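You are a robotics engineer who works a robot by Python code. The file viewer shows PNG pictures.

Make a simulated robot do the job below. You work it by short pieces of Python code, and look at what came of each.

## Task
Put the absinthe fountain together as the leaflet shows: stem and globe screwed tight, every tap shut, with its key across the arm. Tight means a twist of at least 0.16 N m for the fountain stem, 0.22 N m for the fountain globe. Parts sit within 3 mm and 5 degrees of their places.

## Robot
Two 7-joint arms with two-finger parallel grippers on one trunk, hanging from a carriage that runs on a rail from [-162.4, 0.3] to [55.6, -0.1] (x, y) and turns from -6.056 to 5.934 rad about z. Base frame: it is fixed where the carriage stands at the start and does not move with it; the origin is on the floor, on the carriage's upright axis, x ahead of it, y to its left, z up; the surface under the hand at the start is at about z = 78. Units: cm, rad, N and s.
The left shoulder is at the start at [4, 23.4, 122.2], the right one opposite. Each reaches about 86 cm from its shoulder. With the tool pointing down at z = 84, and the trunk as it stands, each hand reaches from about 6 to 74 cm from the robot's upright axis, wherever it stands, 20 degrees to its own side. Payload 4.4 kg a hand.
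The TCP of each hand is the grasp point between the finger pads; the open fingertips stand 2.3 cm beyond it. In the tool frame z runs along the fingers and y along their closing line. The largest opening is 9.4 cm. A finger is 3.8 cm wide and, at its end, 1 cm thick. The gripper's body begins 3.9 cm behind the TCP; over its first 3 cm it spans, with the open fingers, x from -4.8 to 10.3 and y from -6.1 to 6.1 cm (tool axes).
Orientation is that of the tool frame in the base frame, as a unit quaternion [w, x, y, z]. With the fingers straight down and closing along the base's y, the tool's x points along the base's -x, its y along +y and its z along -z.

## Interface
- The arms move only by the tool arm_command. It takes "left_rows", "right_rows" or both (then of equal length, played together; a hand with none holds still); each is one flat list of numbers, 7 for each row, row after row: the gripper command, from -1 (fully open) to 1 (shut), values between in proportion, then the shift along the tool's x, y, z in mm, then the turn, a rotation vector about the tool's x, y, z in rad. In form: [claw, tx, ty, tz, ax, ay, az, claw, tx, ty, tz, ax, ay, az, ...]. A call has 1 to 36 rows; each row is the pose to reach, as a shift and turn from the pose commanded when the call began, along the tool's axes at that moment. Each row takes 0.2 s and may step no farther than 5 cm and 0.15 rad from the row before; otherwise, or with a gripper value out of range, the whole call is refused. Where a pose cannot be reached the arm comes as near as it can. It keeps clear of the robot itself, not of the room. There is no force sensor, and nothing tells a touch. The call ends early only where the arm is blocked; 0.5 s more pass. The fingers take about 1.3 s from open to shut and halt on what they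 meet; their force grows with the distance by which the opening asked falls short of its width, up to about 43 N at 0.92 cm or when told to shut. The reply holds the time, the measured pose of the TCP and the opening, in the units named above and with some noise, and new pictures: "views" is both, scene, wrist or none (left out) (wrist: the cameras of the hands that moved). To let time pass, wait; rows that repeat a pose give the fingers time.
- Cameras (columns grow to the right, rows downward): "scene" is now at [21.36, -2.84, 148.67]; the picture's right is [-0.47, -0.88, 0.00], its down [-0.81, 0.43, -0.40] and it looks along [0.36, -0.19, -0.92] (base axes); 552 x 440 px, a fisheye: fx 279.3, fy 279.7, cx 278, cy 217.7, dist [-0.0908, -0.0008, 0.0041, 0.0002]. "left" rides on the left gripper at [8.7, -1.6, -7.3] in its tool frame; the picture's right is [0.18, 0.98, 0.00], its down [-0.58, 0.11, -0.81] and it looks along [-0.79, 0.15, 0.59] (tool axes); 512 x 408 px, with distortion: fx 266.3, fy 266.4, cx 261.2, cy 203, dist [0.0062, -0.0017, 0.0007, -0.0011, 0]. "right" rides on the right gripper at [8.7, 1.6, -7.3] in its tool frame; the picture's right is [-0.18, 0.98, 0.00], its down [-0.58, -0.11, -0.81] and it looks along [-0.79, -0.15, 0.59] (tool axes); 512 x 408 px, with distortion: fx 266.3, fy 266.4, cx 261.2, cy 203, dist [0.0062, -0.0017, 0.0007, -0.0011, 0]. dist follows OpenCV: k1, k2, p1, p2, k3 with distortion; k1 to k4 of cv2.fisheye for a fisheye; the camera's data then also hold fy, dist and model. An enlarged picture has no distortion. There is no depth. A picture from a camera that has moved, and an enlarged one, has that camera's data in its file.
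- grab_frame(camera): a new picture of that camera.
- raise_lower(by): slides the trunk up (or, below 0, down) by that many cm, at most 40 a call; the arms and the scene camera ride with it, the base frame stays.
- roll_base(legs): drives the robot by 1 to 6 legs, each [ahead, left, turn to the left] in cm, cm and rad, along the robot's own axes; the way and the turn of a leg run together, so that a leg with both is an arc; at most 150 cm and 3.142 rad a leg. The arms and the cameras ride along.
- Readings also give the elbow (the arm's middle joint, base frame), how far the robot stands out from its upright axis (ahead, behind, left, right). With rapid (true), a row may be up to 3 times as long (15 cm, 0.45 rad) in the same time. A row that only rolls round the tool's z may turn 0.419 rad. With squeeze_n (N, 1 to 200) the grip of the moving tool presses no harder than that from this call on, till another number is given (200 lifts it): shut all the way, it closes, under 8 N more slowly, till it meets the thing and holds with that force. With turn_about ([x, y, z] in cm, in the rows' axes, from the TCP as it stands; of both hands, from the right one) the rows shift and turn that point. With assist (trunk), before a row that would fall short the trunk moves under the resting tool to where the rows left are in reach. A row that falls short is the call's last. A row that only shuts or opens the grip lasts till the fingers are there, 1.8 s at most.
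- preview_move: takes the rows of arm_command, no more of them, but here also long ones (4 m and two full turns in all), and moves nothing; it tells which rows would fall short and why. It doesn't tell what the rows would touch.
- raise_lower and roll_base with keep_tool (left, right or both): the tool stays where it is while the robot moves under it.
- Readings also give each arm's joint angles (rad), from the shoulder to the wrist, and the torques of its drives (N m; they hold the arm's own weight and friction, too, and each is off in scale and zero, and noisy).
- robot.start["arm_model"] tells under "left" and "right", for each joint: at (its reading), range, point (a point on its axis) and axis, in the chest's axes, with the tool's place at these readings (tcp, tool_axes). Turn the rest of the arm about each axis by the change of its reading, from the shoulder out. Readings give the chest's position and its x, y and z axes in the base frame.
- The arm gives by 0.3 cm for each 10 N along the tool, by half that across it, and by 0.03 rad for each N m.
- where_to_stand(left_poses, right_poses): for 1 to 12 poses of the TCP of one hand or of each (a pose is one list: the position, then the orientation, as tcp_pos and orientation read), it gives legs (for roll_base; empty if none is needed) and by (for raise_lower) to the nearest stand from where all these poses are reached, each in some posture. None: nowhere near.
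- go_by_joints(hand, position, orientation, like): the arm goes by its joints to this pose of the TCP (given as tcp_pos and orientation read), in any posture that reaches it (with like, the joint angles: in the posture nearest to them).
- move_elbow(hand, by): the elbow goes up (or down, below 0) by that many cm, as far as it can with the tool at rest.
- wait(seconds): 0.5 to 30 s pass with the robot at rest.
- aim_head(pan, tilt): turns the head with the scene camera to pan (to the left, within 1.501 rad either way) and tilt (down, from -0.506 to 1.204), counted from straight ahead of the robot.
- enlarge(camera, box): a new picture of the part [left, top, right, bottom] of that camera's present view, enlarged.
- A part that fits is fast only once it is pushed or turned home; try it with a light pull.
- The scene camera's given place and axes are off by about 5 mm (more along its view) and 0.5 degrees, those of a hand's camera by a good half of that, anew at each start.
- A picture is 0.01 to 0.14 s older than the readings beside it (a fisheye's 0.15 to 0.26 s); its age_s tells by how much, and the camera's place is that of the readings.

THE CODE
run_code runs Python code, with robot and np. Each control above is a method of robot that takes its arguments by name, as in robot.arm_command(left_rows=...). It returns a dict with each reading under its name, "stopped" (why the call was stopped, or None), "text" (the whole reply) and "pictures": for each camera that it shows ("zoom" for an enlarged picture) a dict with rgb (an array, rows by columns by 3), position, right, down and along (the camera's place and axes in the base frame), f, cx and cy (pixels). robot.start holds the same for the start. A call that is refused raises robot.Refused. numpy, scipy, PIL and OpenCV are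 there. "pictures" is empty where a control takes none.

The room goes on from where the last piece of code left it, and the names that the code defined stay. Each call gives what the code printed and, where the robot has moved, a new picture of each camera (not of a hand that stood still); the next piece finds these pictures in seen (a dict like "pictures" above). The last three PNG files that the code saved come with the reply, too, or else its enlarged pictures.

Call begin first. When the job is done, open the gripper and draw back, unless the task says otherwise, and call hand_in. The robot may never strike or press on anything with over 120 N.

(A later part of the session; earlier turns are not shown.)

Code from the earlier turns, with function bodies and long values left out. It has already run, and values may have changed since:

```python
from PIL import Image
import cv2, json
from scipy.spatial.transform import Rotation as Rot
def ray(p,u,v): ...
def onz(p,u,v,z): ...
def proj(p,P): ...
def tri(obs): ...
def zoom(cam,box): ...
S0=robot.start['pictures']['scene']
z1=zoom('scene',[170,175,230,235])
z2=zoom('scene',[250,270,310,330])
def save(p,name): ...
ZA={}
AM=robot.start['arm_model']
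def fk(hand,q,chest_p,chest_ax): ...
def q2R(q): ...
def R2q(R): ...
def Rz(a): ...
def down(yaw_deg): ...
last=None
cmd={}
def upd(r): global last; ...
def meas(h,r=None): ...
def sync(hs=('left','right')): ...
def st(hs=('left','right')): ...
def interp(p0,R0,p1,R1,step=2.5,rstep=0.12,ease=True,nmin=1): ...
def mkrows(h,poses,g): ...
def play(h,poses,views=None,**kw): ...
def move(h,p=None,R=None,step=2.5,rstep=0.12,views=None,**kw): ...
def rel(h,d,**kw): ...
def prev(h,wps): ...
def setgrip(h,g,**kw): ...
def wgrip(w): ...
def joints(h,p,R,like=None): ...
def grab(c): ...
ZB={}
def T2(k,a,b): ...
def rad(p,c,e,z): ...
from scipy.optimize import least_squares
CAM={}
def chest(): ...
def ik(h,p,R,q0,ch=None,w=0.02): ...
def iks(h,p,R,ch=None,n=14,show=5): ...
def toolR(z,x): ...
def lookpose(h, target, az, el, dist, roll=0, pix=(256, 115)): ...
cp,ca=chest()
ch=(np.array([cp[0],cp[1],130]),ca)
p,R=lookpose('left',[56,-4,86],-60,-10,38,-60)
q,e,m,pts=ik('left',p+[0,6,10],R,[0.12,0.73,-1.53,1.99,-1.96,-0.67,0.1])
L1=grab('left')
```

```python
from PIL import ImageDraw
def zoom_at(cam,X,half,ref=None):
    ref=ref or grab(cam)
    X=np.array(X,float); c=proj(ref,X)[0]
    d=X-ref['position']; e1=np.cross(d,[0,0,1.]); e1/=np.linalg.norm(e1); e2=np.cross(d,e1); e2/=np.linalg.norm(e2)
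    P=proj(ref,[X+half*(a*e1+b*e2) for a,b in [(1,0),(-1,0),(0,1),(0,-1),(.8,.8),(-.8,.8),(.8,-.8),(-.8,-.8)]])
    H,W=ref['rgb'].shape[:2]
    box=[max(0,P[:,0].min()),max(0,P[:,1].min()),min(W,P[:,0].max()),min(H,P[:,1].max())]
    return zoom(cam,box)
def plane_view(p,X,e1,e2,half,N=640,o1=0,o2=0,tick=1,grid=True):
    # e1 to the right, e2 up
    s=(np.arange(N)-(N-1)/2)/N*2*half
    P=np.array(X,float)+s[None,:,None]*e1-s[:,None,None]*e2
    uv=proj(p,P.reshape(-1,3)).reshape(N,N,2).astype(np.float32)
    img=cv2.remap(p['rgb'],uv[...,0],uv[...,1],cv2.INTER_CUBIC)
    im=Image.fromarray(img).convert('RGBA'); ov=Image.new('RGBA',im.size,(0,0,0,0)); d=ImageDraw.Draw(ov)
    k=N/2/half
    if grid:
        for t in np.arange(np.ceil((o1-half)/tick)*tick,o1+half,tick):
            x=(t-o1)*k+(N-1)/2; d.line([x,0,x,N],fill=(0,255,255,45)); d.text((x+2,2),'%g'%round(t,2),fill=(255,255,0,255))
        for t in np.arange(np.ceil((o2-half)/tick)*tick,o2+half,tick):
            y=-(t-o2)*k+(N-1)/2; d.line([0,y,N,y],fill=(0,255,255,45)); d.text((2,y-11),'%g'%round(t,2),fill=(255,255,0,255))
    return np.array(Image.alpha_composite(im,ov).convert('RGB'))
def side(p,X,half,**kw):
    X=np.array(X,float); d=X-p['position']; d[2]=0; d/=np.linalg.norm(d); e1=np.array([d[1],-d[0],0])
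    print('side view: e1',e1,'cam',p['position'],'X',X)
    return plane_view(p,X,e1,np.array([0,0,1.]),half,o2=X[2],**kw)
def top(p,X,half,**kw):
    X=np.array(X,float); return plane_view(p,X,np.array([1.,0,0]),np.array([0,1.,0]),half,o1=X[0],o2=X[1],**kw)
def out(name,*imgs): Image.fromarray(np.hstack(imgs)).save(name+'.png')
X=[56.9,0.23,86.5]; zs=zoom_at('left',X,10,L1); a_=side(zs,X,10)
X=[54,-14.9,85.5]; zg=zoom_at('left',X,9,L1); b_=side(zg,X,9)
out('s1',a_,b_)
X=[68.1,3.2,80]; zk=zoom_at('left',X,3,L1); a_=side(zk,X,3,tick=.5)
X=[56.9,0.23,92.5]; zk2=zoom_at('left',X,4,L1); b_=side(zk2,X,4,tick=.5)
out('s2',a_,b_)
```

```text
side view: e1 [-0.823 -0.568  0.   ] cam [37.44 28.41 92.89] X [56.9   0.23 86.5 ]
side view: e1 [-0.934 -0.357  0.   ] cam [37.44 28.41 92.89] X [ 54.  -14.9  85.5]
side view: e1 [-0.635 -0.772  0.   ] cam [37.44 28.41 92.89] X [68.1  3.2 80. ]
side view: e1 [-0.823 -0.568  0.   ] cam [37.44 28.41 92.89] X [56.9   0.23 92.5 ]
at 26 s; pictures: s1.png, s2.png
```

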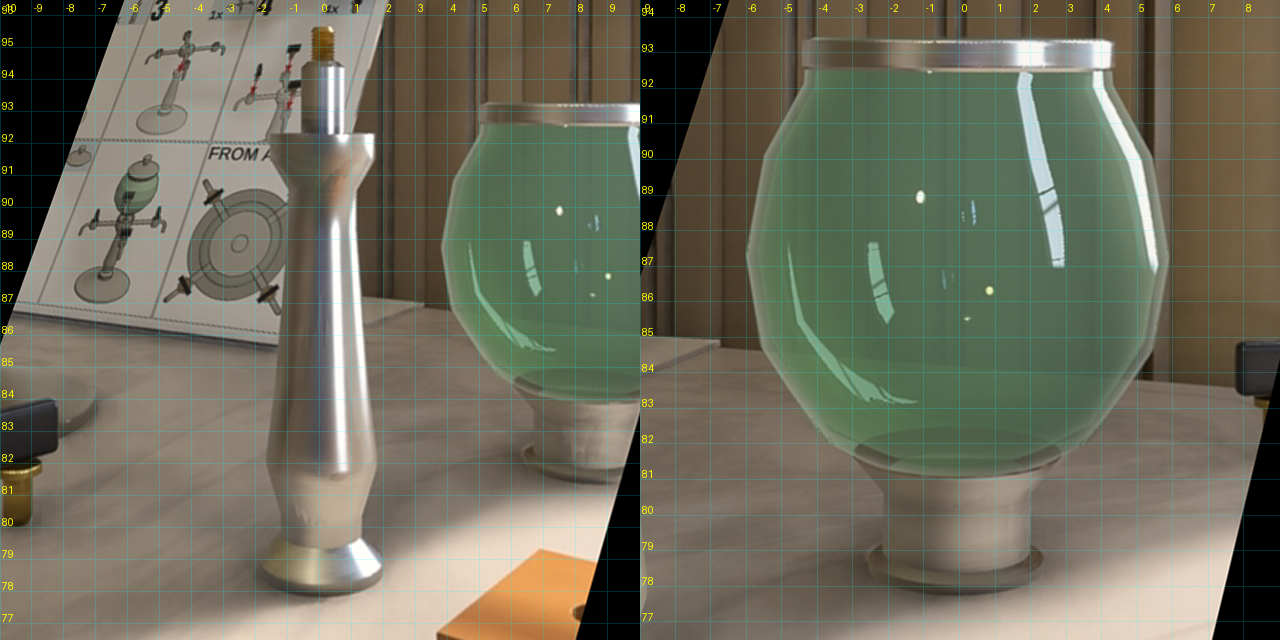

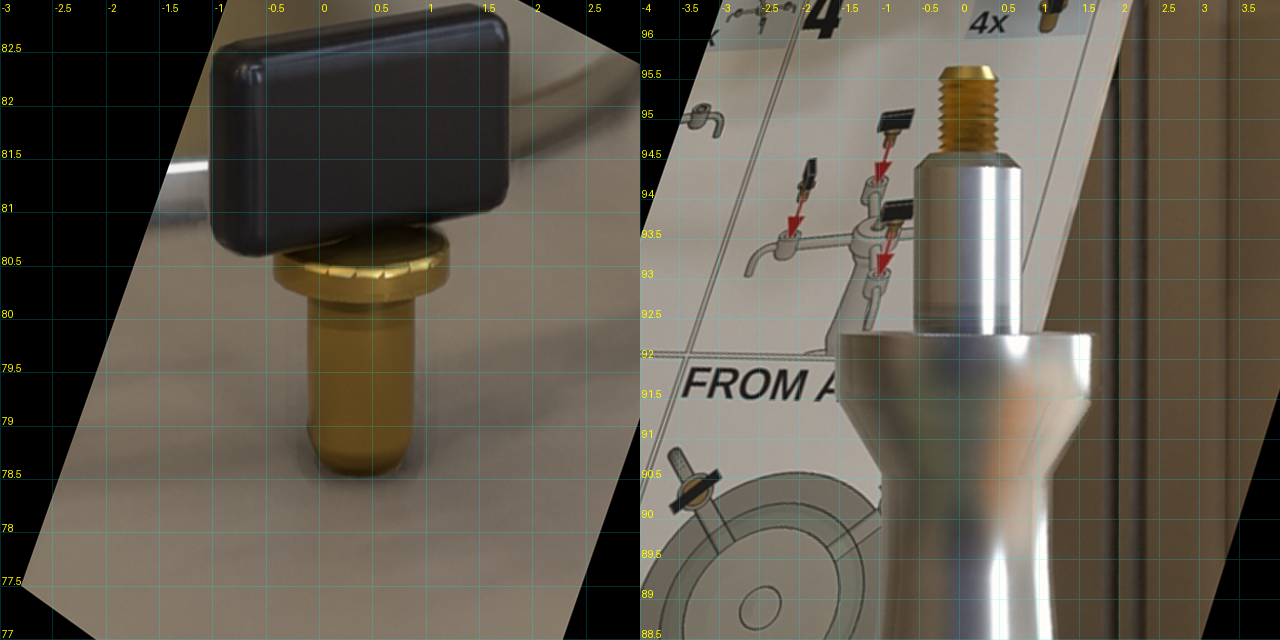

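```python
print(last['chest position'])
for P in ([57,0.2,93],[57,0.2,108],[82.2,-3.1,95.5],[82.2,-3.1,108],[68,3,105]):
    q,e,m,pts=ik('right',np.array(P,float),down(30),last['right_joint angles']); print(P,q.round(2),round(e,3),round(m,2),'elbow',pts[3].round(0))
prev('right',[([68,3,107],down(30))])
prev('right',[([68,3,107],down(30)),([68,3,107],down(130)),([68,3,107],down(230))])
```

```text
[25.12, -0.03, 132.12]
[57, 0.2, 93] [ 0.35  0.74 -1.06  2.34  0.67 -1.78  1.29] 0.0 0.18 elbow [ 63. -32. 105.]
[57, 0.2, 108] [ 2.14  0.38 -2.57  2.51  1.36 -0.71  1.95] 1.863 0.0 elbow [ 74. -12. 149.]
[82.2, -3.1, 95.5] [ 0.61  0.89 -0.84  1.8   1.02 -1.6   0.71] 0.0 0.41 elbow [ 69. -33. 112.]
[82.2, -3.1, 108] [ 0.76  0.93 -0.73  1.95  1.19 -1.85  0.79] 0.0 0.15 elbow [ 71. -33. 116.]
[68, 3, 105] [ 0.66  0.74 -0.85  2.25  1.07 -1.95  1.19] 0.0 0.05 elbow [ 70. -28. 110.]
every row is in reach
right hand would fall short: row 12 (row 12: joint 6, 7 at its end (1 is at the shoulder); short by 0.1 cm and 0.995 rad; another posture of the arm reaches the last pose; with assist the robot looks for a place from which the rows are in reach)
at 26 s; pictures: scene
```

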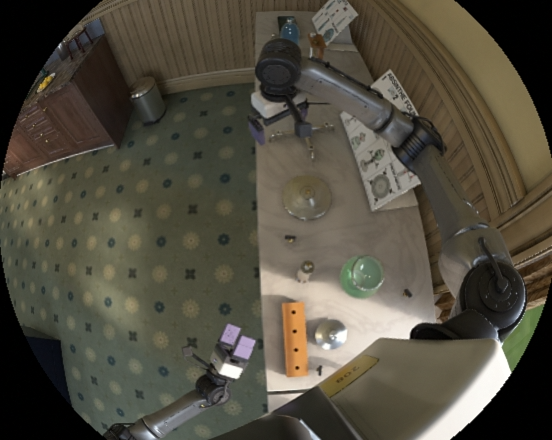

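```python
upd(robot.raise_lower(by=7)); sync()
def yaw_of(R): v=-R[:,0]; return np.degrees(np.arctan2(v[1],v[0]))
def dirv(a): a=np.radians(a); return np.array([np.cos(a),np.sin(a),0])
def dark_centroid(z,X,thr=None,show=None):
    g=z['rgb'].astype(float); lum=g.mean(2); sat=g[...,0]-g[...,2]
    bg=np.median(lum); c=proj(z,X)[0]
    m=((lum<0.68*bg)&(sat<0.10*bg)).astype(np.uint8)
    m=cv2.morphologyEx(m,cv2.MORPH_OPEN,np.ones((3,3),np.uint8)); m=cv2.morphologyEx(m,cv2.MORPH_CLOSE,np.ones((11,11),np.uint8))
    cs,_=cv2.findContours(m,cv2.RETR_EXTERNAL,cv2.CHAIN_APPROX_NONE)
    cs=[k for k in cs if cv2.contourArea(k)>1500]
    k=min(cs,key=lambda k:np.linalg.norm(k[:,0].mean(0)-c)); hull=cv2.convexHull(k); M=cv2.moments(hull)
    uv=np.array([M['m10']/M['m00'],M['m01']/M['m00']])
    im=z['rgb'].copy(); cv2.polylines(im,[hull],True,(0,255,0),1); cv2.circle(im,tuple(int(x) for x in uv),3,(255,0,0),-1)
    return uv,hull,im
K1=np.array([68.1,3.2,81.8]); OB=[]
def calobs(h,X):
    ref=grab(h); z=zoom_at(h,X,3.0,ref); rr=last
    return dict(z=z,ref=ref,tp=meas(h),cmd=cmd[h],q=last[h+'_joint angles'])
for yaw,dist,lat,zz in [(30,5,0,104),(100,8,-6,104),(170,5,6,104),(225,10,0,104),(140,14,0,103),(60,7,10,104),(-10,6,-8,104),(-50,8,0,104)]:
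    p=K1-dist*dirv(yaw)+lat*dirv(yaw+90); p[2]=zz
    if not move('right',p,down(yaw),step=3.5): break
    upd(robot.wait(seconds=0.5))
    o=calobs('right',K1); OB.append(o); print(yaw,last['right_elbow'],o['tp'][0]-p,o['tp'][1].T@(o['ref']['position']-o['tp'][0]),R2q(o['tp'][1].T@np.stack([o['ref']['right'],o['ref']['down'],o['ref']['along']],1)))
ims=[]
for o in OB:
    o['uv'],hull,im=dark_centroid(o['z'],K1); ims.append(cv2.resize(im,(300,300)))
Image.fromarray(np.vstack([np.hstack(ims[:4]),np.hstack(ims[4:8])])).save('cal.png')
print(tri([(o['z'],*o['uv']) for o in OB]))
```

```text
30 [69.84, -31.71, 119.57] [ 0.09 -0.2   0.13] [ 8.756  1.652 -7.312] [0.5691283842636684, -0.28867259479762314, -0.3484123743573777, 0.6865637862812807]
100 [71.5, -35.76, 126.76] [ 0.072 -0.113  0.   ] [ 8.873  1.626 -7.415] [0.5694018484370803, -0.2895001015068559, -0.34838515330301845, 0.686002194735548]
170 [72.15, -35.56, 127.65] [ 0.088 -0.113  0.18 ] [ 8.719  1.778 -7.236] [0.5694303244640111, -0.288856533800816, -0.3478575826956372, 0.6865173782378251]
225 [75.64, -21.82, 126.58] [ 0.029 -0.221 -0.02 ] [ 8.828  1.563 -7.366] [0.570024352818134, -0.2890254032447694, -0.3482982160487405, 0.68572947010518]
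140 [71.51, -36.5, 127.8] [ 0.155 -0.041  0.18 ] [ 8.694  1.712 -7.247] [0.570430493452213, -0.2892193858865533, -0.34807033595077963, 0.6854255905628132]
60 [69.07, -27.62, 116.12] [ 0.03  -0.078  0.02 ] [ 8.763  1.742 -7.323] [0.5699685104569207, -0.2894132957694748, -0.3480436259644993, 0.685741551712344]
-10 [65.87, -35.88, 117.53] [ 0.148 -0.063  0.16 ] [ 8.723  1.588 -7.238] [0.570341371993793, -0.2880436944940759, -0.3485095791447096, 0.6857715528503779]
-50 [66.13, -22.07, 112.09] [ 0.112 -0.278  0.1  ] [ 8.818  1.667 -7.295] [0.5700414591713524, -0.28845738957904665, -0.34842307346663576, 0.68589097610269]
(array([68.335,  2.311, 80.054]), [0.04, 0.14, 0.25, 0.17, 0.25, 0.09, 0.1, 0.17])
at 54 s; pictures: scene, right, left, cal.png
```

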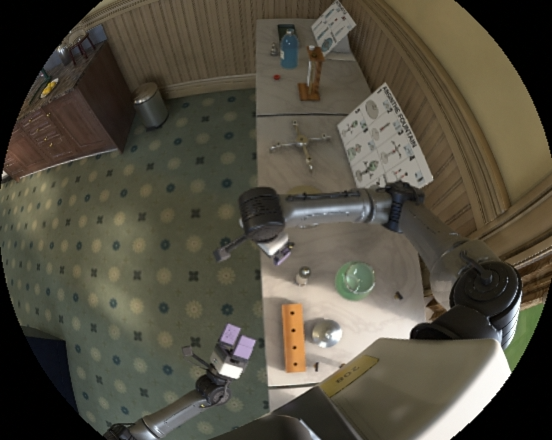

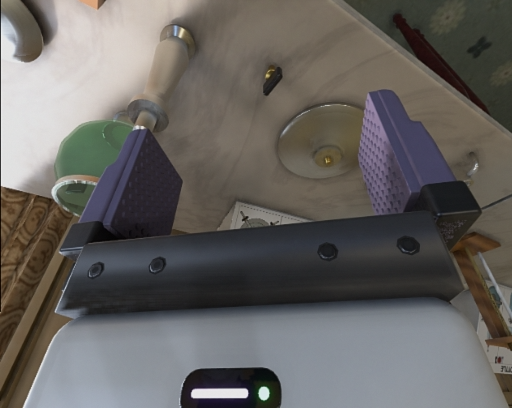

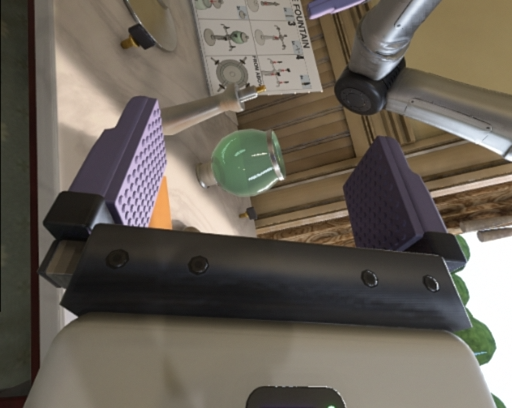

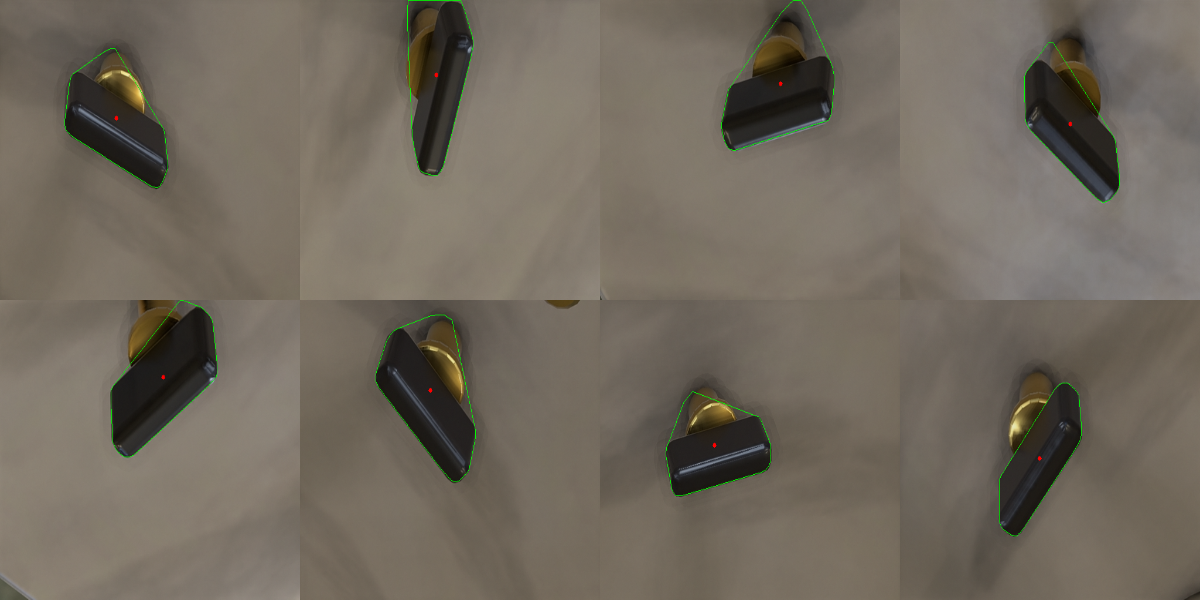

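```python
def dark_centroid(z,X,t1=0.55,t2=0.045):
    g=cv2.GaussianBlur(z['rgb'],(0,0),1.2).astype(float); lum=g.mean(2); sat=g[...,0]-g[...,2]
    bg=np.median(lum); c=proj(z,X)[0]
    m=((lum<t1*bg)&(sat<t2*bg+0.12*np.maximum(lum-0.3*bg,0))).astype(np.uint8)
    m=cv2.morphologyEx(m,cv2.MORPH_OPEN,np.ones((7,7),np.uint8)); m=cv2.morphologyEx(m,cv2.MORPH_CLOSE,np.ones((15,15),np.uint8))
    cs,_=cv2.findContours(m,cv2.RETR_EXTERNAL,cv2.CHAIN_APPROX_NONE)
    cs=[k for k in cs if cv2.contourArea(k)>1500]
    k=min(cs,key=lambda k:np.linalg.norm(k[:,0].mean(0)-c)); hull=cv2.convexHull(k); M=cv2.moments(hull)
    uv=np.array([M['m10']/M['m00'],M['m01']/M['m00']])
    im=z['rgb'].copy(); cv2.polylines(im,[hull],True,(0,255,0),1); cv2.circle(im,tuple(int(x) for x in uv),3,(255,0,0),-1)
    return uv,hull,im
ims=[]
for o in OB:
    o['uv'],hull,im=dark_centroid(o['z'],K1); ims.append(cv2.resize(im,(300,300)))
    p,R=o['cmd']; A=np.stack([o['ref']['right'],o['ref']['down'],o['ref']['along']],1)
    print(R.T@(o['ref']['position']-p), np.array(R2q(R.T@A)), o['z']['position']-o['ref']['position'])
Image.fromarray(np.vstack([np.hstack(ims[:4]),np.hstack(ims[4:8])])).save('cal.png')
print(tri([(o['z'],*o['uv']) for o in OB]))
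```

```text
[ 8.762  1.444 -7.46 ] [ 0.569 -0.288 -0.348  0.687] [0. 0. 0.]
[ 8.981  1.551 -7.44 ] [ 0.571 -0.289 -0.347  0.686] [0. 0. 0.]
[ 8.797  1.874 -7.45 ] [ 0.57  -0.287 -0.347  0.687] [0. 0. 0.]
[ 8.682  1.782 -7.35 ] [ 0.569 -0.288 -0.349  0.686] [0. 0. 0.]
[ 8.812  1.641 -7.46 ] [ 0.57  -0.289 -0.346  0.687] [0. 0. 0.]
[ 8.796  1.699 -7.36 ] [ 0.572 -0.287 -0.349  0.685] [0. 0. 0.]
[ 8.554  1.565 -7.41 ] [ 0.571 -0.287 -0.349  0.686] [0. 0. 0.]
[ 8.55  1.59 -7.37] [ 0.569 -0.289 -0.35   0.686] [0. 0. 0.]
(array([68.094,  2.411, 80.801]), [0.24, 0.27, 0.11, 0.15, 0.19, 0.14, 0.04, 0.37])
at 54 s; pictures: cal.png
```

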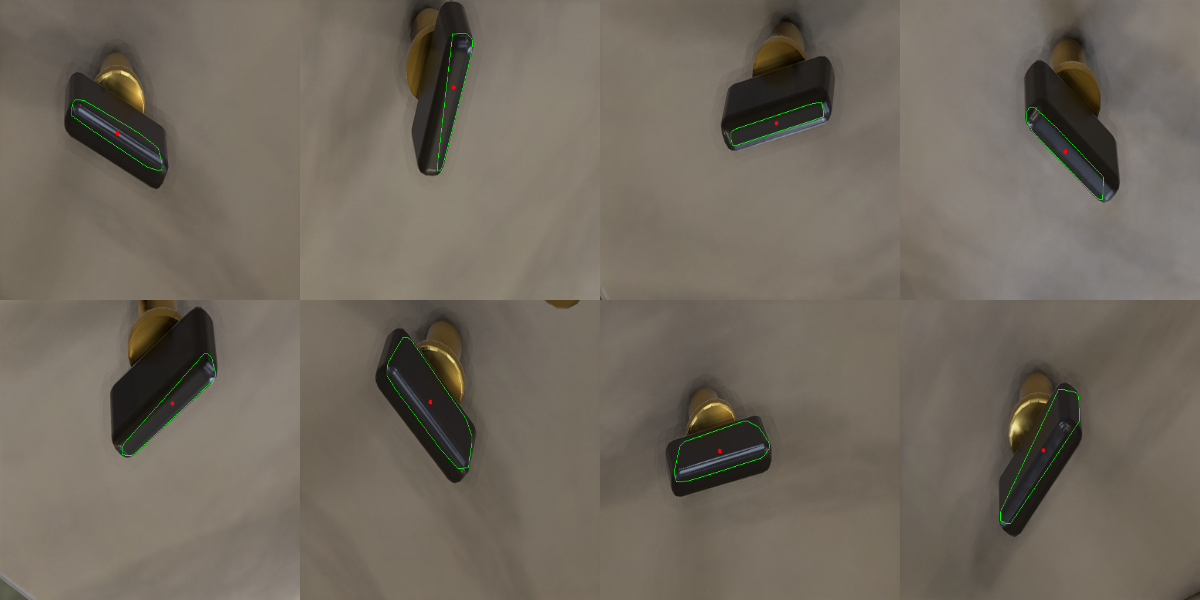

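```python
for i,pts in [(0,[(90,100),(150,150),(115,60),(110,45),(135,95)]),(2,[(150,95),(180,45),(180,15),(195,5),(170,60)]),(3,[(140,90),(195,150),(168,50),(165,30)])]:
    im=cv2.resize(OB[i]['z']['rgb'],(300,300),interpolation=cv2.INTER_AREA); print(np.median(im.reshape(-1,3),0),[tuple(int(x) for x in im[v,u]) for u,v in pts])
def dark_centroid(z,X,t1=0.56):
    g=cv2.GaussianBlur(z['rgb'],(0,0),1.0).astype(float); 
    bgc=np.median(g.reshape(-1,3),0); n=g/bgc; lum=n.mean(2); c=proj(z,X)[0]
    m=((lum<t1)&(n[...,2]>0.93*n[...,0])).astype(np.uint8)
    m=cv2.morphologyEx(m,cv2.MORPH_OPEN,np.ones((7,7),np.uint8)); m=cv2.morphologyEx(m,cv2.MORPH_CLOSE,np.ones((15,15),np.uint8))
    cs,_=cv2.findContours(m,cv2.RETR_EXTERNAL,cv2.CHAIN_APPROX_NONE)
    cs=[k for k in cs if cv2.contourArea(k)>1500]
    k=max(cs,key=cv2.contourArea); hull=cv2.convexHull(k); M=cv2.moments(hull)
    uv=np.array([M['m10']/M['m00'],M['m01']/M['m00']])
    im=z['rgb'].copy(); cv2.polylines(im,[hull],True,(0,255,0),1); cv2.circle(im,tuple(int(x) for x in uv),3,(255,0,0),-1)
    return uv,hull,im
ims=[]
for o in OB:
    o['uv'],hull,im=dark_centroid(o['z'],K1); ims.append(cv2.resize(im,(300,300)))
Image.fromarray(np.vstack([np.hstack(ims[:4]),np.hstack(ims[4:8])])).save('cal.png')
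print(tri([(o['z'],*o['uv']) for o in OB]))
```

```text
[117. 108.  95.] [(44, 40, 39), (61, 63, 69), (89, 72, 46), (75, 69, 63), (181, 143, 58)]
[124. 115. 103.] [(33, 32, 32), (82, 61, 20), (52, 47, 41), (69, 64, 58), (78, 60, 22)]
[129. 122. 115.] [(32, 29, 27), (41, 37, 33), (68, 51, 25), (72, 65, 57)]
(array([68.275,  2.283, 80.252]), [0.07, 0.31, 0.4, 0.56, 0.22, 0.05, 0.07, 0.15])
at 54 s; pictures: cal.png
```

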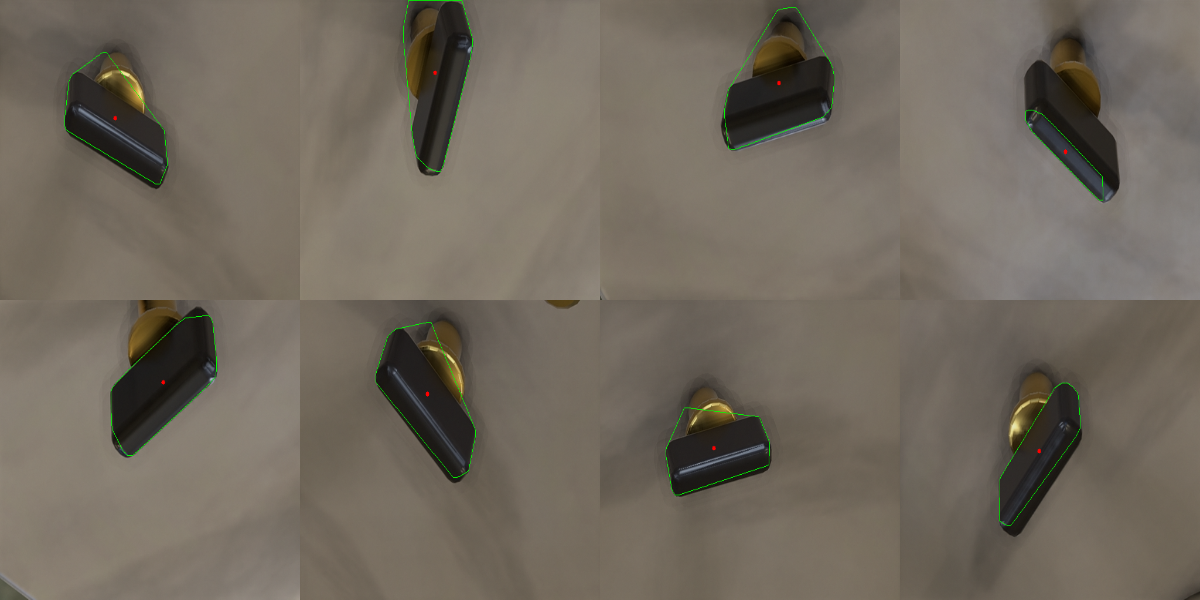

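```python
def disk(n): return cv2.getStructuringElement(cv2.MORPH_ELLIPSE,(n,n))
def dark_centroid(z,X,t1=0.6):
    g=cv2.GaussianBlur(z['rgb'],(0,0),1.0).astype(float); 
    bgc=np.median(g.reshape(-1,3),0); c=proj(z,X)[0]
    m=((g[...,0]<t1*bgc[0])&(g[...,0]-g[...,2]<16)).astype(np.uint8)
    core=((g[...,0]<0.4*bgc[0])&(g[...,0]-g[...,2]<11)).astype(np.uint8)|((g[...,0]-g[...,2]<0)&(g[...,0]<120)).astype(np.uint8)
    core=cv2.morphologyEx(core,cv2.MORPH_OPEN,disk(3)); core=cv2.morphologyEx(core,cv2.MORPH_CLOSE,disk(21));core=cv2.morphologyEx(core,cv2.MORPH_OPEN,disk(25))
    m=(m&cv2.dilate(core,disk(7)))|core
    cs,_=cv2.findContours(m,cv2.RETR_EXTERNAL,cv2.CHAIN_APPROX_NONE)
    k=max(cs,key=cv2.contourArea); hull=cv2.convexHull(k); M=cv2.moments(hull)
    uv=np.array([M['m10']/M['m00'],M['m01']/M['m00']])
    im=z['rgb'].copy(); cv2.polylines(im,[hull],True,(0,255,0),1); cv2.circle(im,tuple(int(x) for x in uv),3,(255,0,0),-1)
    return uv,hull,im
ims=[]
for o in OB:
    o['uv'],o['hull'],im=dark_centroid(o['z'],K1); ims.append(cv2.resize(im,(300,300)))
Image.fromarray(np.vstack([np.hstack(ims[:4]),np.hstack(ims[4:8])])).save('cal.png')
print(tri([(o['z'],*o['uv']) for o in OB]))
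```

```text
(array([68.363,  2.344, 80.452]), [0.12, 0.17, 0.04, 0.15, 0.09, 0.04, 0.05, 0.13])
at 54 s; pictures: cal.png
```

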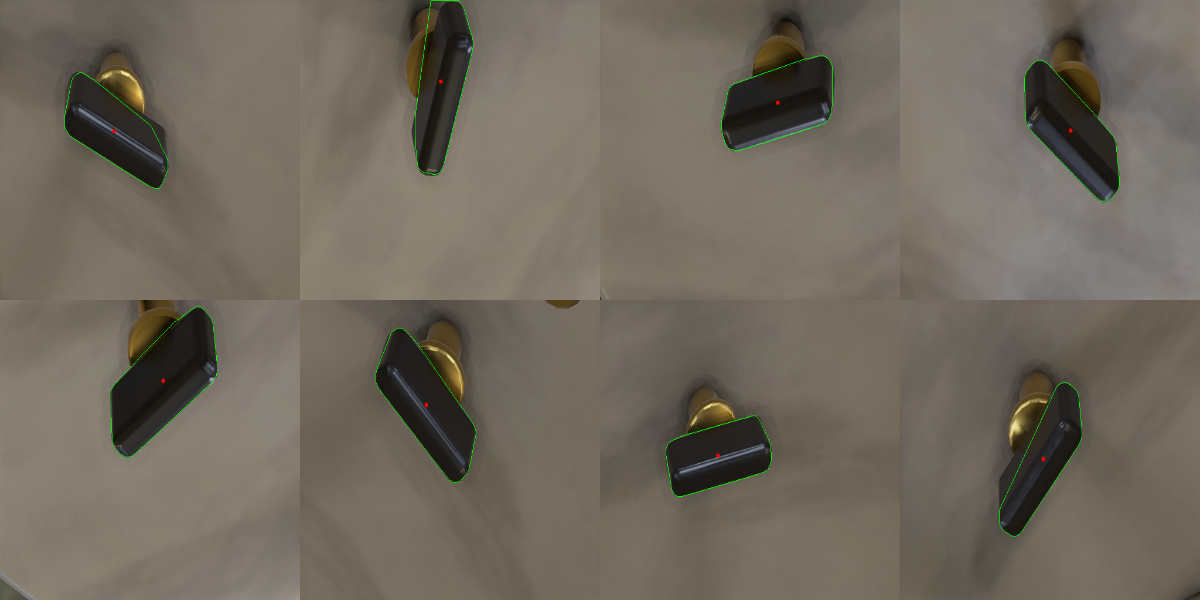

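```python
K1=np.array([68.35,2.35,81.0])
def tilt(yaw,t): return down(yaw)@Rot.from_rotvec([0,-np.radians(t),0]).as_matrix()  # t>0: fingers swing toward the viewing direction
print(tilt(0,20)[:,2])
seq=[([72,8,104],down(-75),0),([69,8,92],down(-80),1),([70,5,88],down(-80),1),([70,5,104],down(-80),0),([66,18,96],tilt(-70,30),1),([71,4,104],down(-30),0),([74,0,102],tilt(-10,-20),1),([75,2,104],down(80),0),([75,2,104],down(190),0),([76,3,90],down(190),1),([73,2,88],down(190),1),([76,3,104],down(190),0),([86,4,98],tilt(190,20),1),([76,3,106],down(150),0)]
for p,R,k in seq:
    if not move('right',p,R,step=3): break
    if k:
        upd(robot.wait(seconds=0.5)); o=calobs('right',K1); OB.append(o); print(p,last['right_elbow'],proj(o['ref'],K1))
ims=[]
for o in OB[8:]:
    o['uv'],o['hull'],im=dark_centroid(o['z'],K1); ims.append(cv2.resize(im,(300,300)))
while len(ims)<8: ims.append(ims[0]*0)
Image.fromarray(np.vstack([np.hstack(ims[:4]),np.hstack(ims[4:8])])).save('cal.png')
```

```text
[ 0.342  0.    -0.94 ]
[69, 8, 92] [62.68, -24.2, 109.11] [[254.532 126.17 ]]
[70, 5, 88] [61.67, -26.32, 108.92] [[236.625 129.484]]
[66, 18, 96] [67.26, -6.6, 114.8] [[243.363  75.306]]
[74, 0, 102] [71.3, -31.94, 123.09] [[279.227  20.535]]
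[76, 3, 90] [73.32, -25.82, 121.84] [[266.932 162.919]]
[73, 2, 88] [73.22, -26.33, 121.12] [[254.511 154.14 ]]
[86, 4, 98] [75.91, -21.17, 125.69] [[263.787 107.789]]
Traceback (most recent call last):
  File "code19", line 12, in <module>
    o['uv'],o['hull'],im=dark_centroid(o['z'],K1); ims.append(cv2.resize(im,(300,300)))
                         ~~~~~~~~~~~~~^^^^^^^^^^^
  File "code18", line 11, in dark_centroid
    k=max(cs,key=cv2.contourArea); hull=cv2.convexHull(k); M=cv2.moments(hull)
ValueError: max() iterable argument is empty
at 88 s; pictures: scene, right, 101_zoom.png, 105_zoom.png, 110_zoom.png
```

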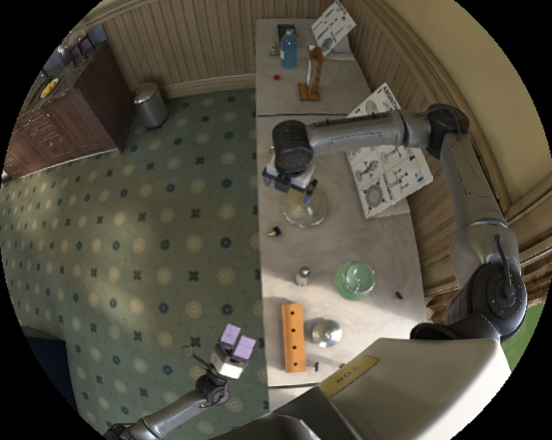

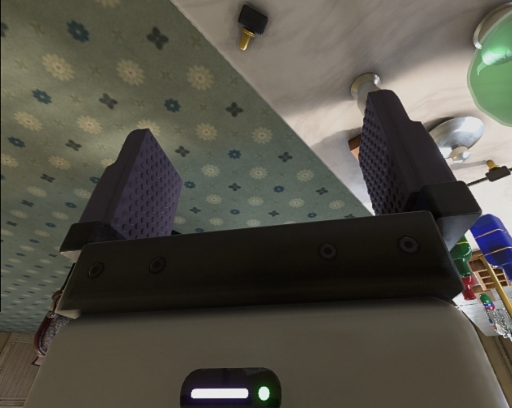

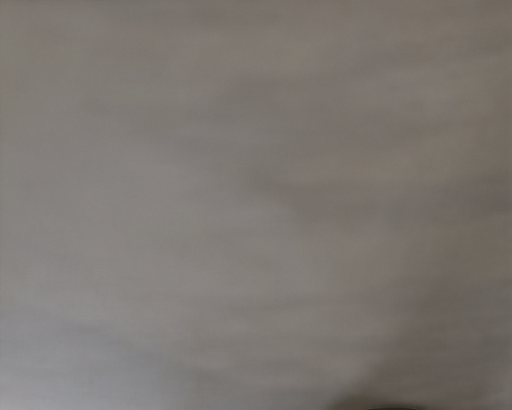

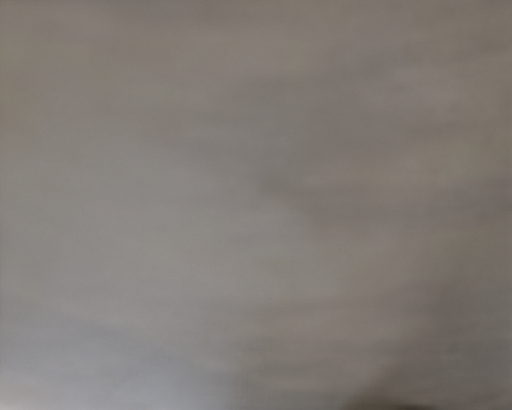

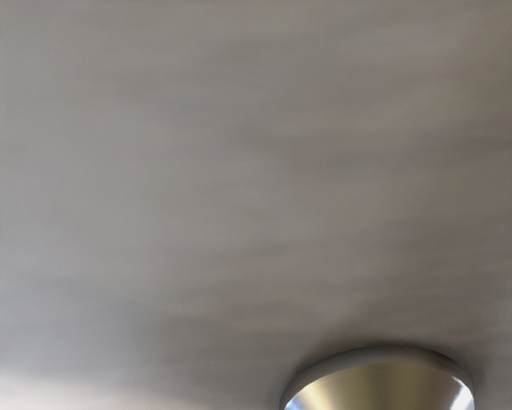

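```python
ims=[cv2.resize(o['ref']['rgb'],(384,306)) for o in OB[8:]]+[cv2.resize(seen['right']['rgb'],(384,306))]
Image.fromarray(np.vstack([np.hstack(ims[:4]),np.hstack(ims[4:8])])).save('cal.png')
for o in OB[8:]: print(o['tp'][0],o['cmd'][0],o['ref']['position'],o['q'])
st()
zz=zoom('scene',[255,200,335,300])
out('z',zz['rgb'])
```

```text
[68.95  7.82 92.12] [69.  8. 92.] [69.1  16.69 99.48] [0.417, 0.524, -0.909, 1.773, 0.648, -1.623, 2.824]
[70.03  4.88 88.13] [70.  5. 88.] [70.12 13.76 95.39] [0.36, 0.565, -0.899, 1.702, 0.632, -1.506, 2.759]
[65.91 17.8  96.16] [66. 18. 96.] [63.67 28.85 98.1 ] [0.841, 0.19, -1.389, 1.443, 0.773, -2.014, 2.969]
[ 74.12  -0.08 102.15] [ 74.   0. 102.] [ 68.71   2.49 111.98] [0.824, 0.932, -1.208, 1.841, 1.447, -1.443, 1.534]
[76.05  2.88 90.04] [76.  3. 90.] [84.81  2.72 97.49] [0.955, 0.757, -1.662, 1.637, 1.04, -1.121, -1.735]
[73.    1.97 88.1 ] [73.  2. 88.] [81.97  1.74 95.56] [0.927, 0.763, -1.709, 1.686, 0.976, -1.089, -1.653]
[86.04  3.84 98.02] [86.  4. 98.] [ 96.92   4.05 102.06] [1.127, 0.675, -1.555, 1.213, 1.611, -1.421, -2.262]
left p [40.34 17.65 97.17] dp [0.02 0.03 0.05] dr [0. 0. 0.] w 9.42 elbow [7.82, 47.15, 112.29] 
   q [0.215, 0.84, -1.56, 1.983, -2.075, -0.635, 0.309] tau [4.5, 6.61, 3.21, 7.53, -0.3, -0.7, 0.18]
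right p [ 75.93   2.95 106.02] dp [-0.07 -0.05  0.02] dr [ 0.001  0.002 -0.   ] w 9.41 elbow [75.41, -28.99, 129.16] 
   q [1.178, 0.902, -1.567, 1.962, 1.229, -1.386, -0.977] tau [10.42, 1.96, 11.73, 1.78, -0.14, 0.15, -0.16]
at 88 s; pictures: cal.png, z.png
```

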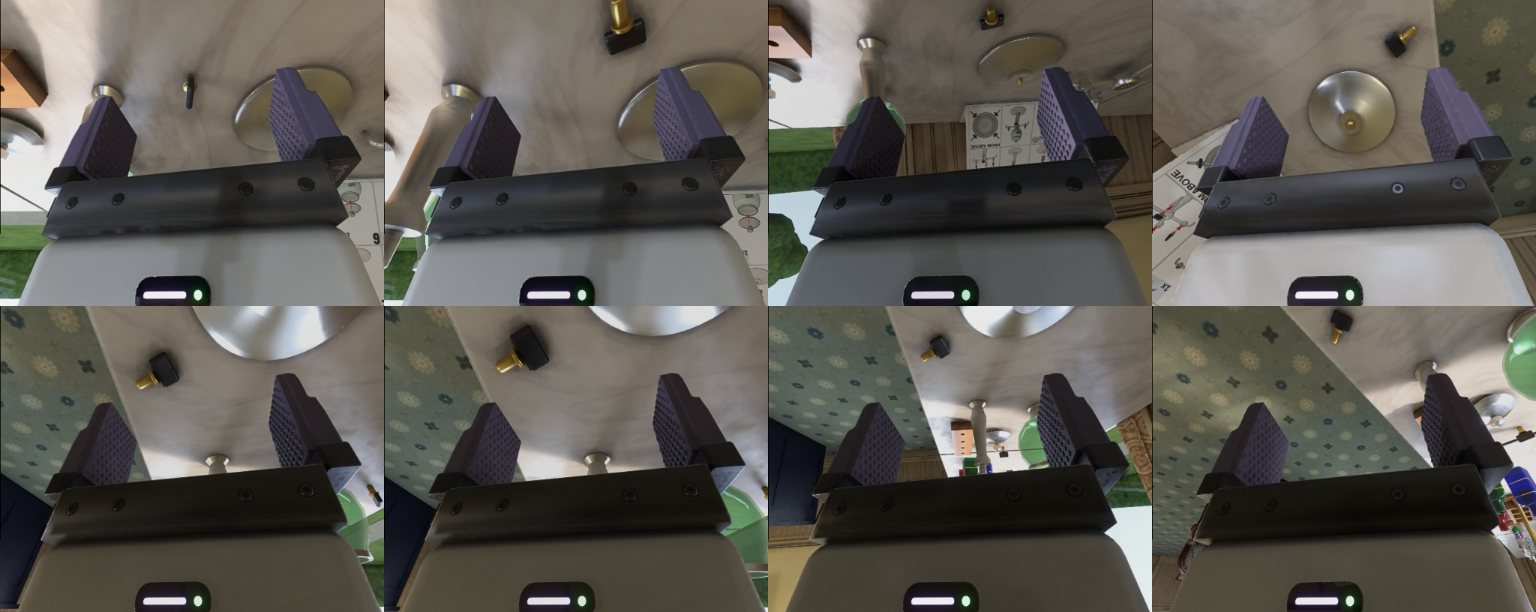

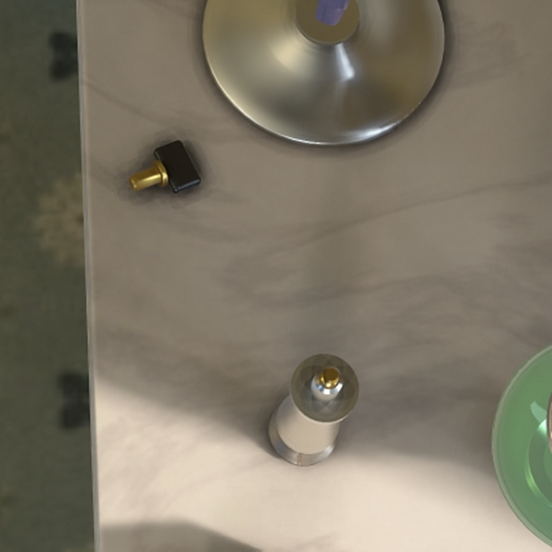

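```python
out('z',OB[8]['z']['rgb'],OB[9]['z']['rgb'][:OB[8]['z']['rgb'].shape[0]])
out('z2',cv2.resize(OB[8]['ref']['rgb'],None,fx=1.4,fy=1.4),cv2.resize(OB[9]['ref']['rgb'],None,fx=1.4,fy=1.4))
ims=[top(OB[i]['ref'],[70,5,78.5],8,N=400,tick=2) for i in (9,10,11,12)]
out('z3',*ims)
```

```text
at 88 s; pictures: z.png, z2.png, z3.png
```

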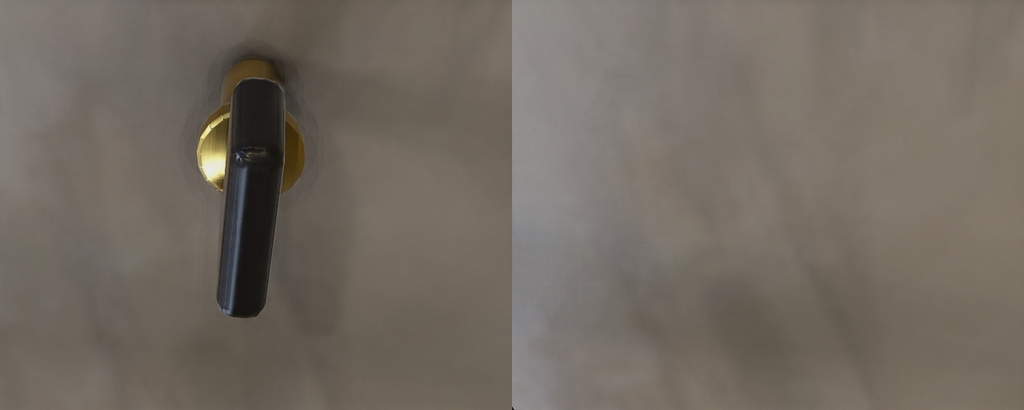

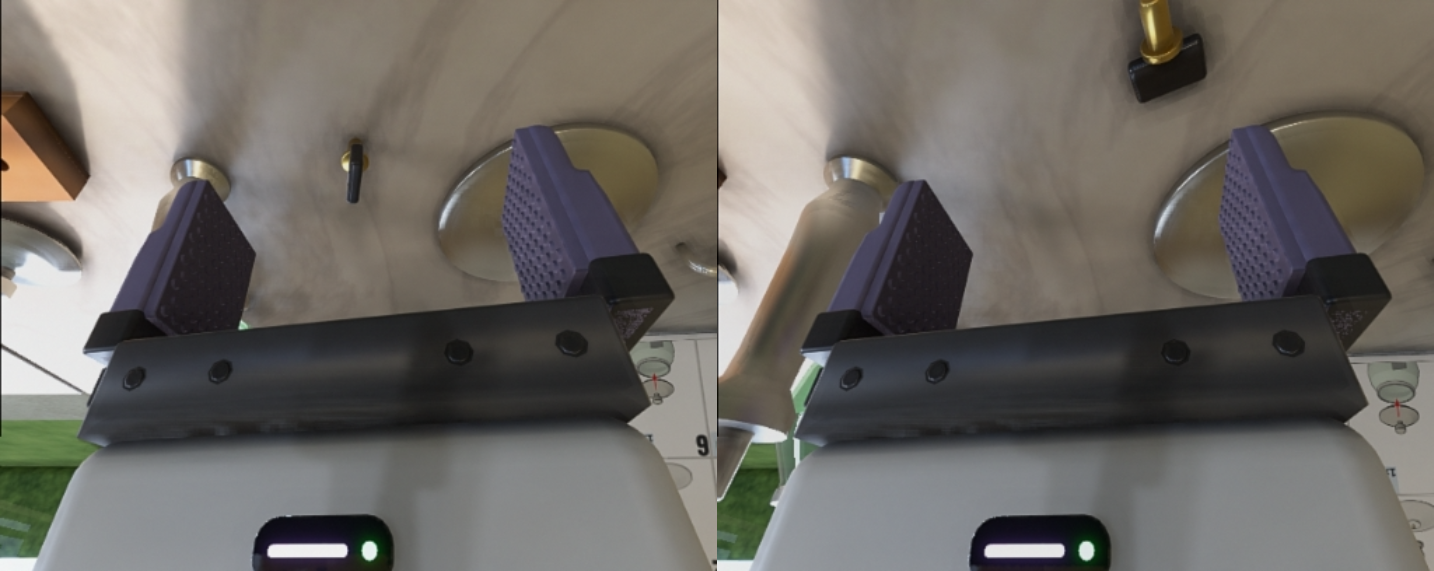

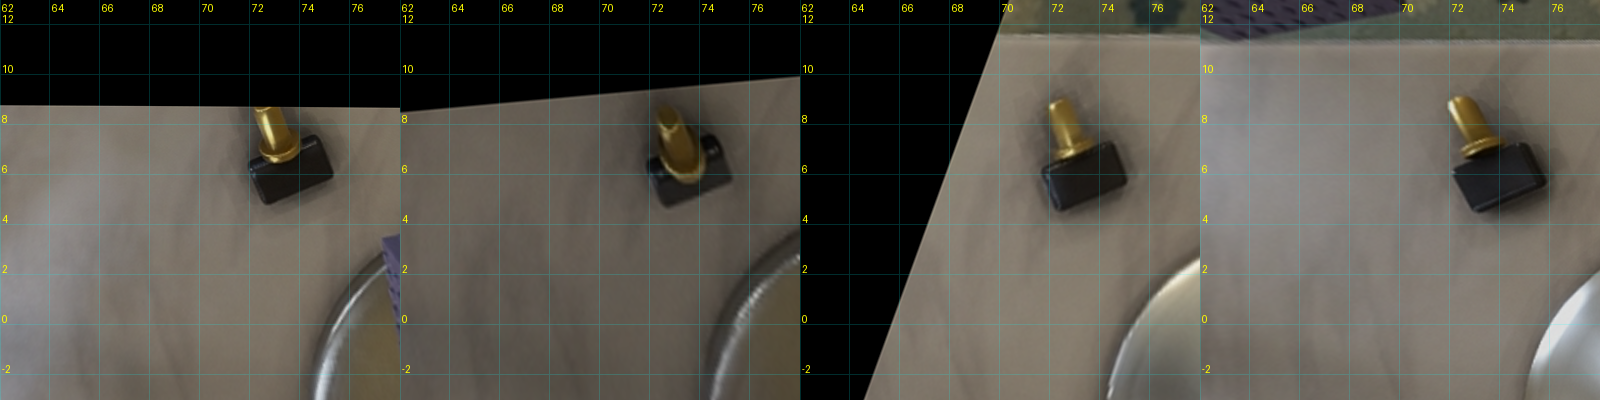

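```python
sc=grab('scene')
ims=[];ims0=[]
for X in ([48.8,-32.2,81],[27.8,-10.8,81],[29.7,-2.7,81]):
    z=zoom_at('scene',X,4,sc); ims.append(top(z,X,4,N=400))
ims0=[top(S0,[47.8,-31,81],4,N=400),top(z2,[27.8,-10.8,81],4,N=400),top(z2,[29.7,-2.7,81],4,N=400)]
Image.fromarray(np.vstack([np.hstack(ims0),np.hstack(ims)])).save('z.png')
```

```text
at 88 s; pictures: z.png
```

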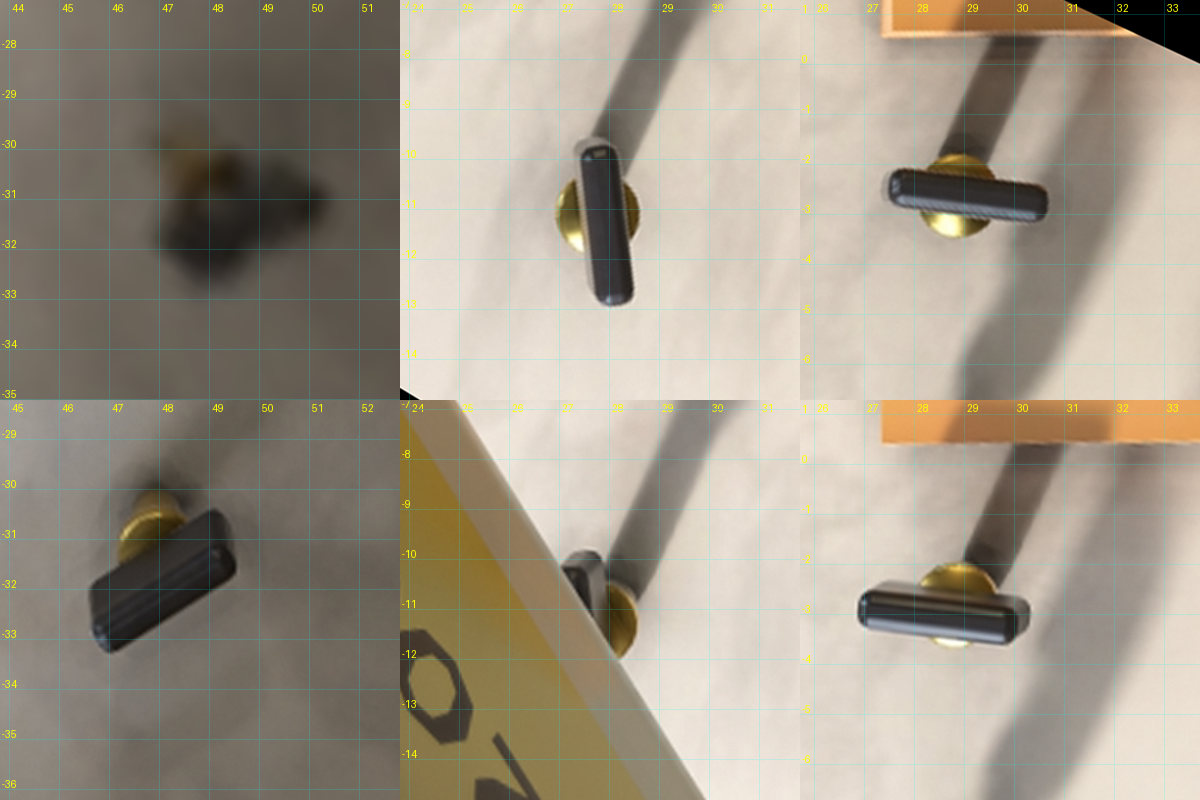

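```python
X=[68.3,2.7,81.5]
L=[z1,ZA['stem'],ZB['stem'],OB[0]['z'],OB[3]['z'],OB[6]['z'],OB[7]['z'],OB[8]['z']]
ims=[top(p,X,3,N=340) for p in L]
Image.fromarray(np.vstack([np.hstack(ims[:4]),np.hstack(ims[4:])])).save('z.png')
```

```text
at 88 s; pictures: z.png
```

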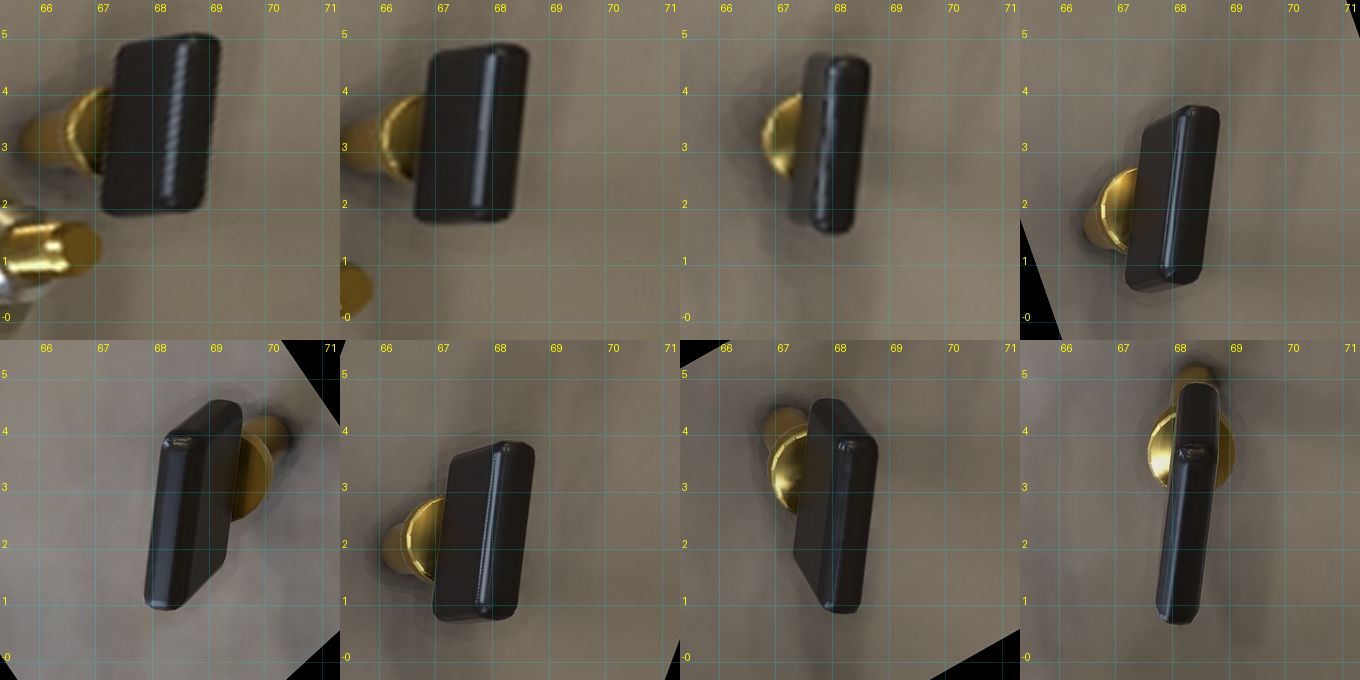

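```python
B0=np.array([82.4,-3.9,81.8]); OB2=[]
def obs(h,X,half):
    upd(robot.wait(seconds=0.5))
    ref=grab(h); z=zoom_at(h,X,half,ref)
    return dict(z=z,ref=ref,tp=meas(h),cmd=cmd[h],q=last[h+'_joint angles'])
for yaw,dist,lat,zz in [(190,4,0,102),(190,0,0,87.5),(100,-1,0,87.5),(100,3,2,95),(10,0,0,87.5),(10,5,0,87.5),(10,4,-4,102),(-60,0,0,87.5)]:
    p=B0-dist*dirv(yaw)+lat*dirv(yaw+90); p[2]=zz
    if not move('right',p,down(yaw),step=3): break
    o=obs('right',B0,2.6); OB2.append(o); print(yaw,last['right_elbow'],proj(o['ref'],B0),o['q'][6])
move('right',[82,-4,104],down(-20))
ims=[top(o['z'],B0,1.5,N=360,tick=.5) for o in OB2]
Image.fromarray(np.vstack([np.hstack(ims[:4]),np.hstack(ims[4:])])).save('z.png')
```

```text
190 [74.45, -31.58, 129.88] [[266.605  55.678]] -2.042
190 [72.71, -28.71, 122.8] [[259.333 108.699]] -2.004
100 [71.48, -29.11, 120.79] [[257.068  95.317]] -0.466
100 [71.09, -34.96, 125.72] [[244.823  89.967]] -0.417
10 [69.83, -30.41, 118.58] [[264.718 107.275]] 1.035
10 [68.81, -32.91, 118.31] [[278.378 167.436]] 1.168
10 [69.59, -38.9, 126.48] [[312.145  48.064]] 1.176
-60 [68.21, -30.19, 116.72] [[261.538 106.829]] 2.211
at 113 s; pictures: scene, right, z.png
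```

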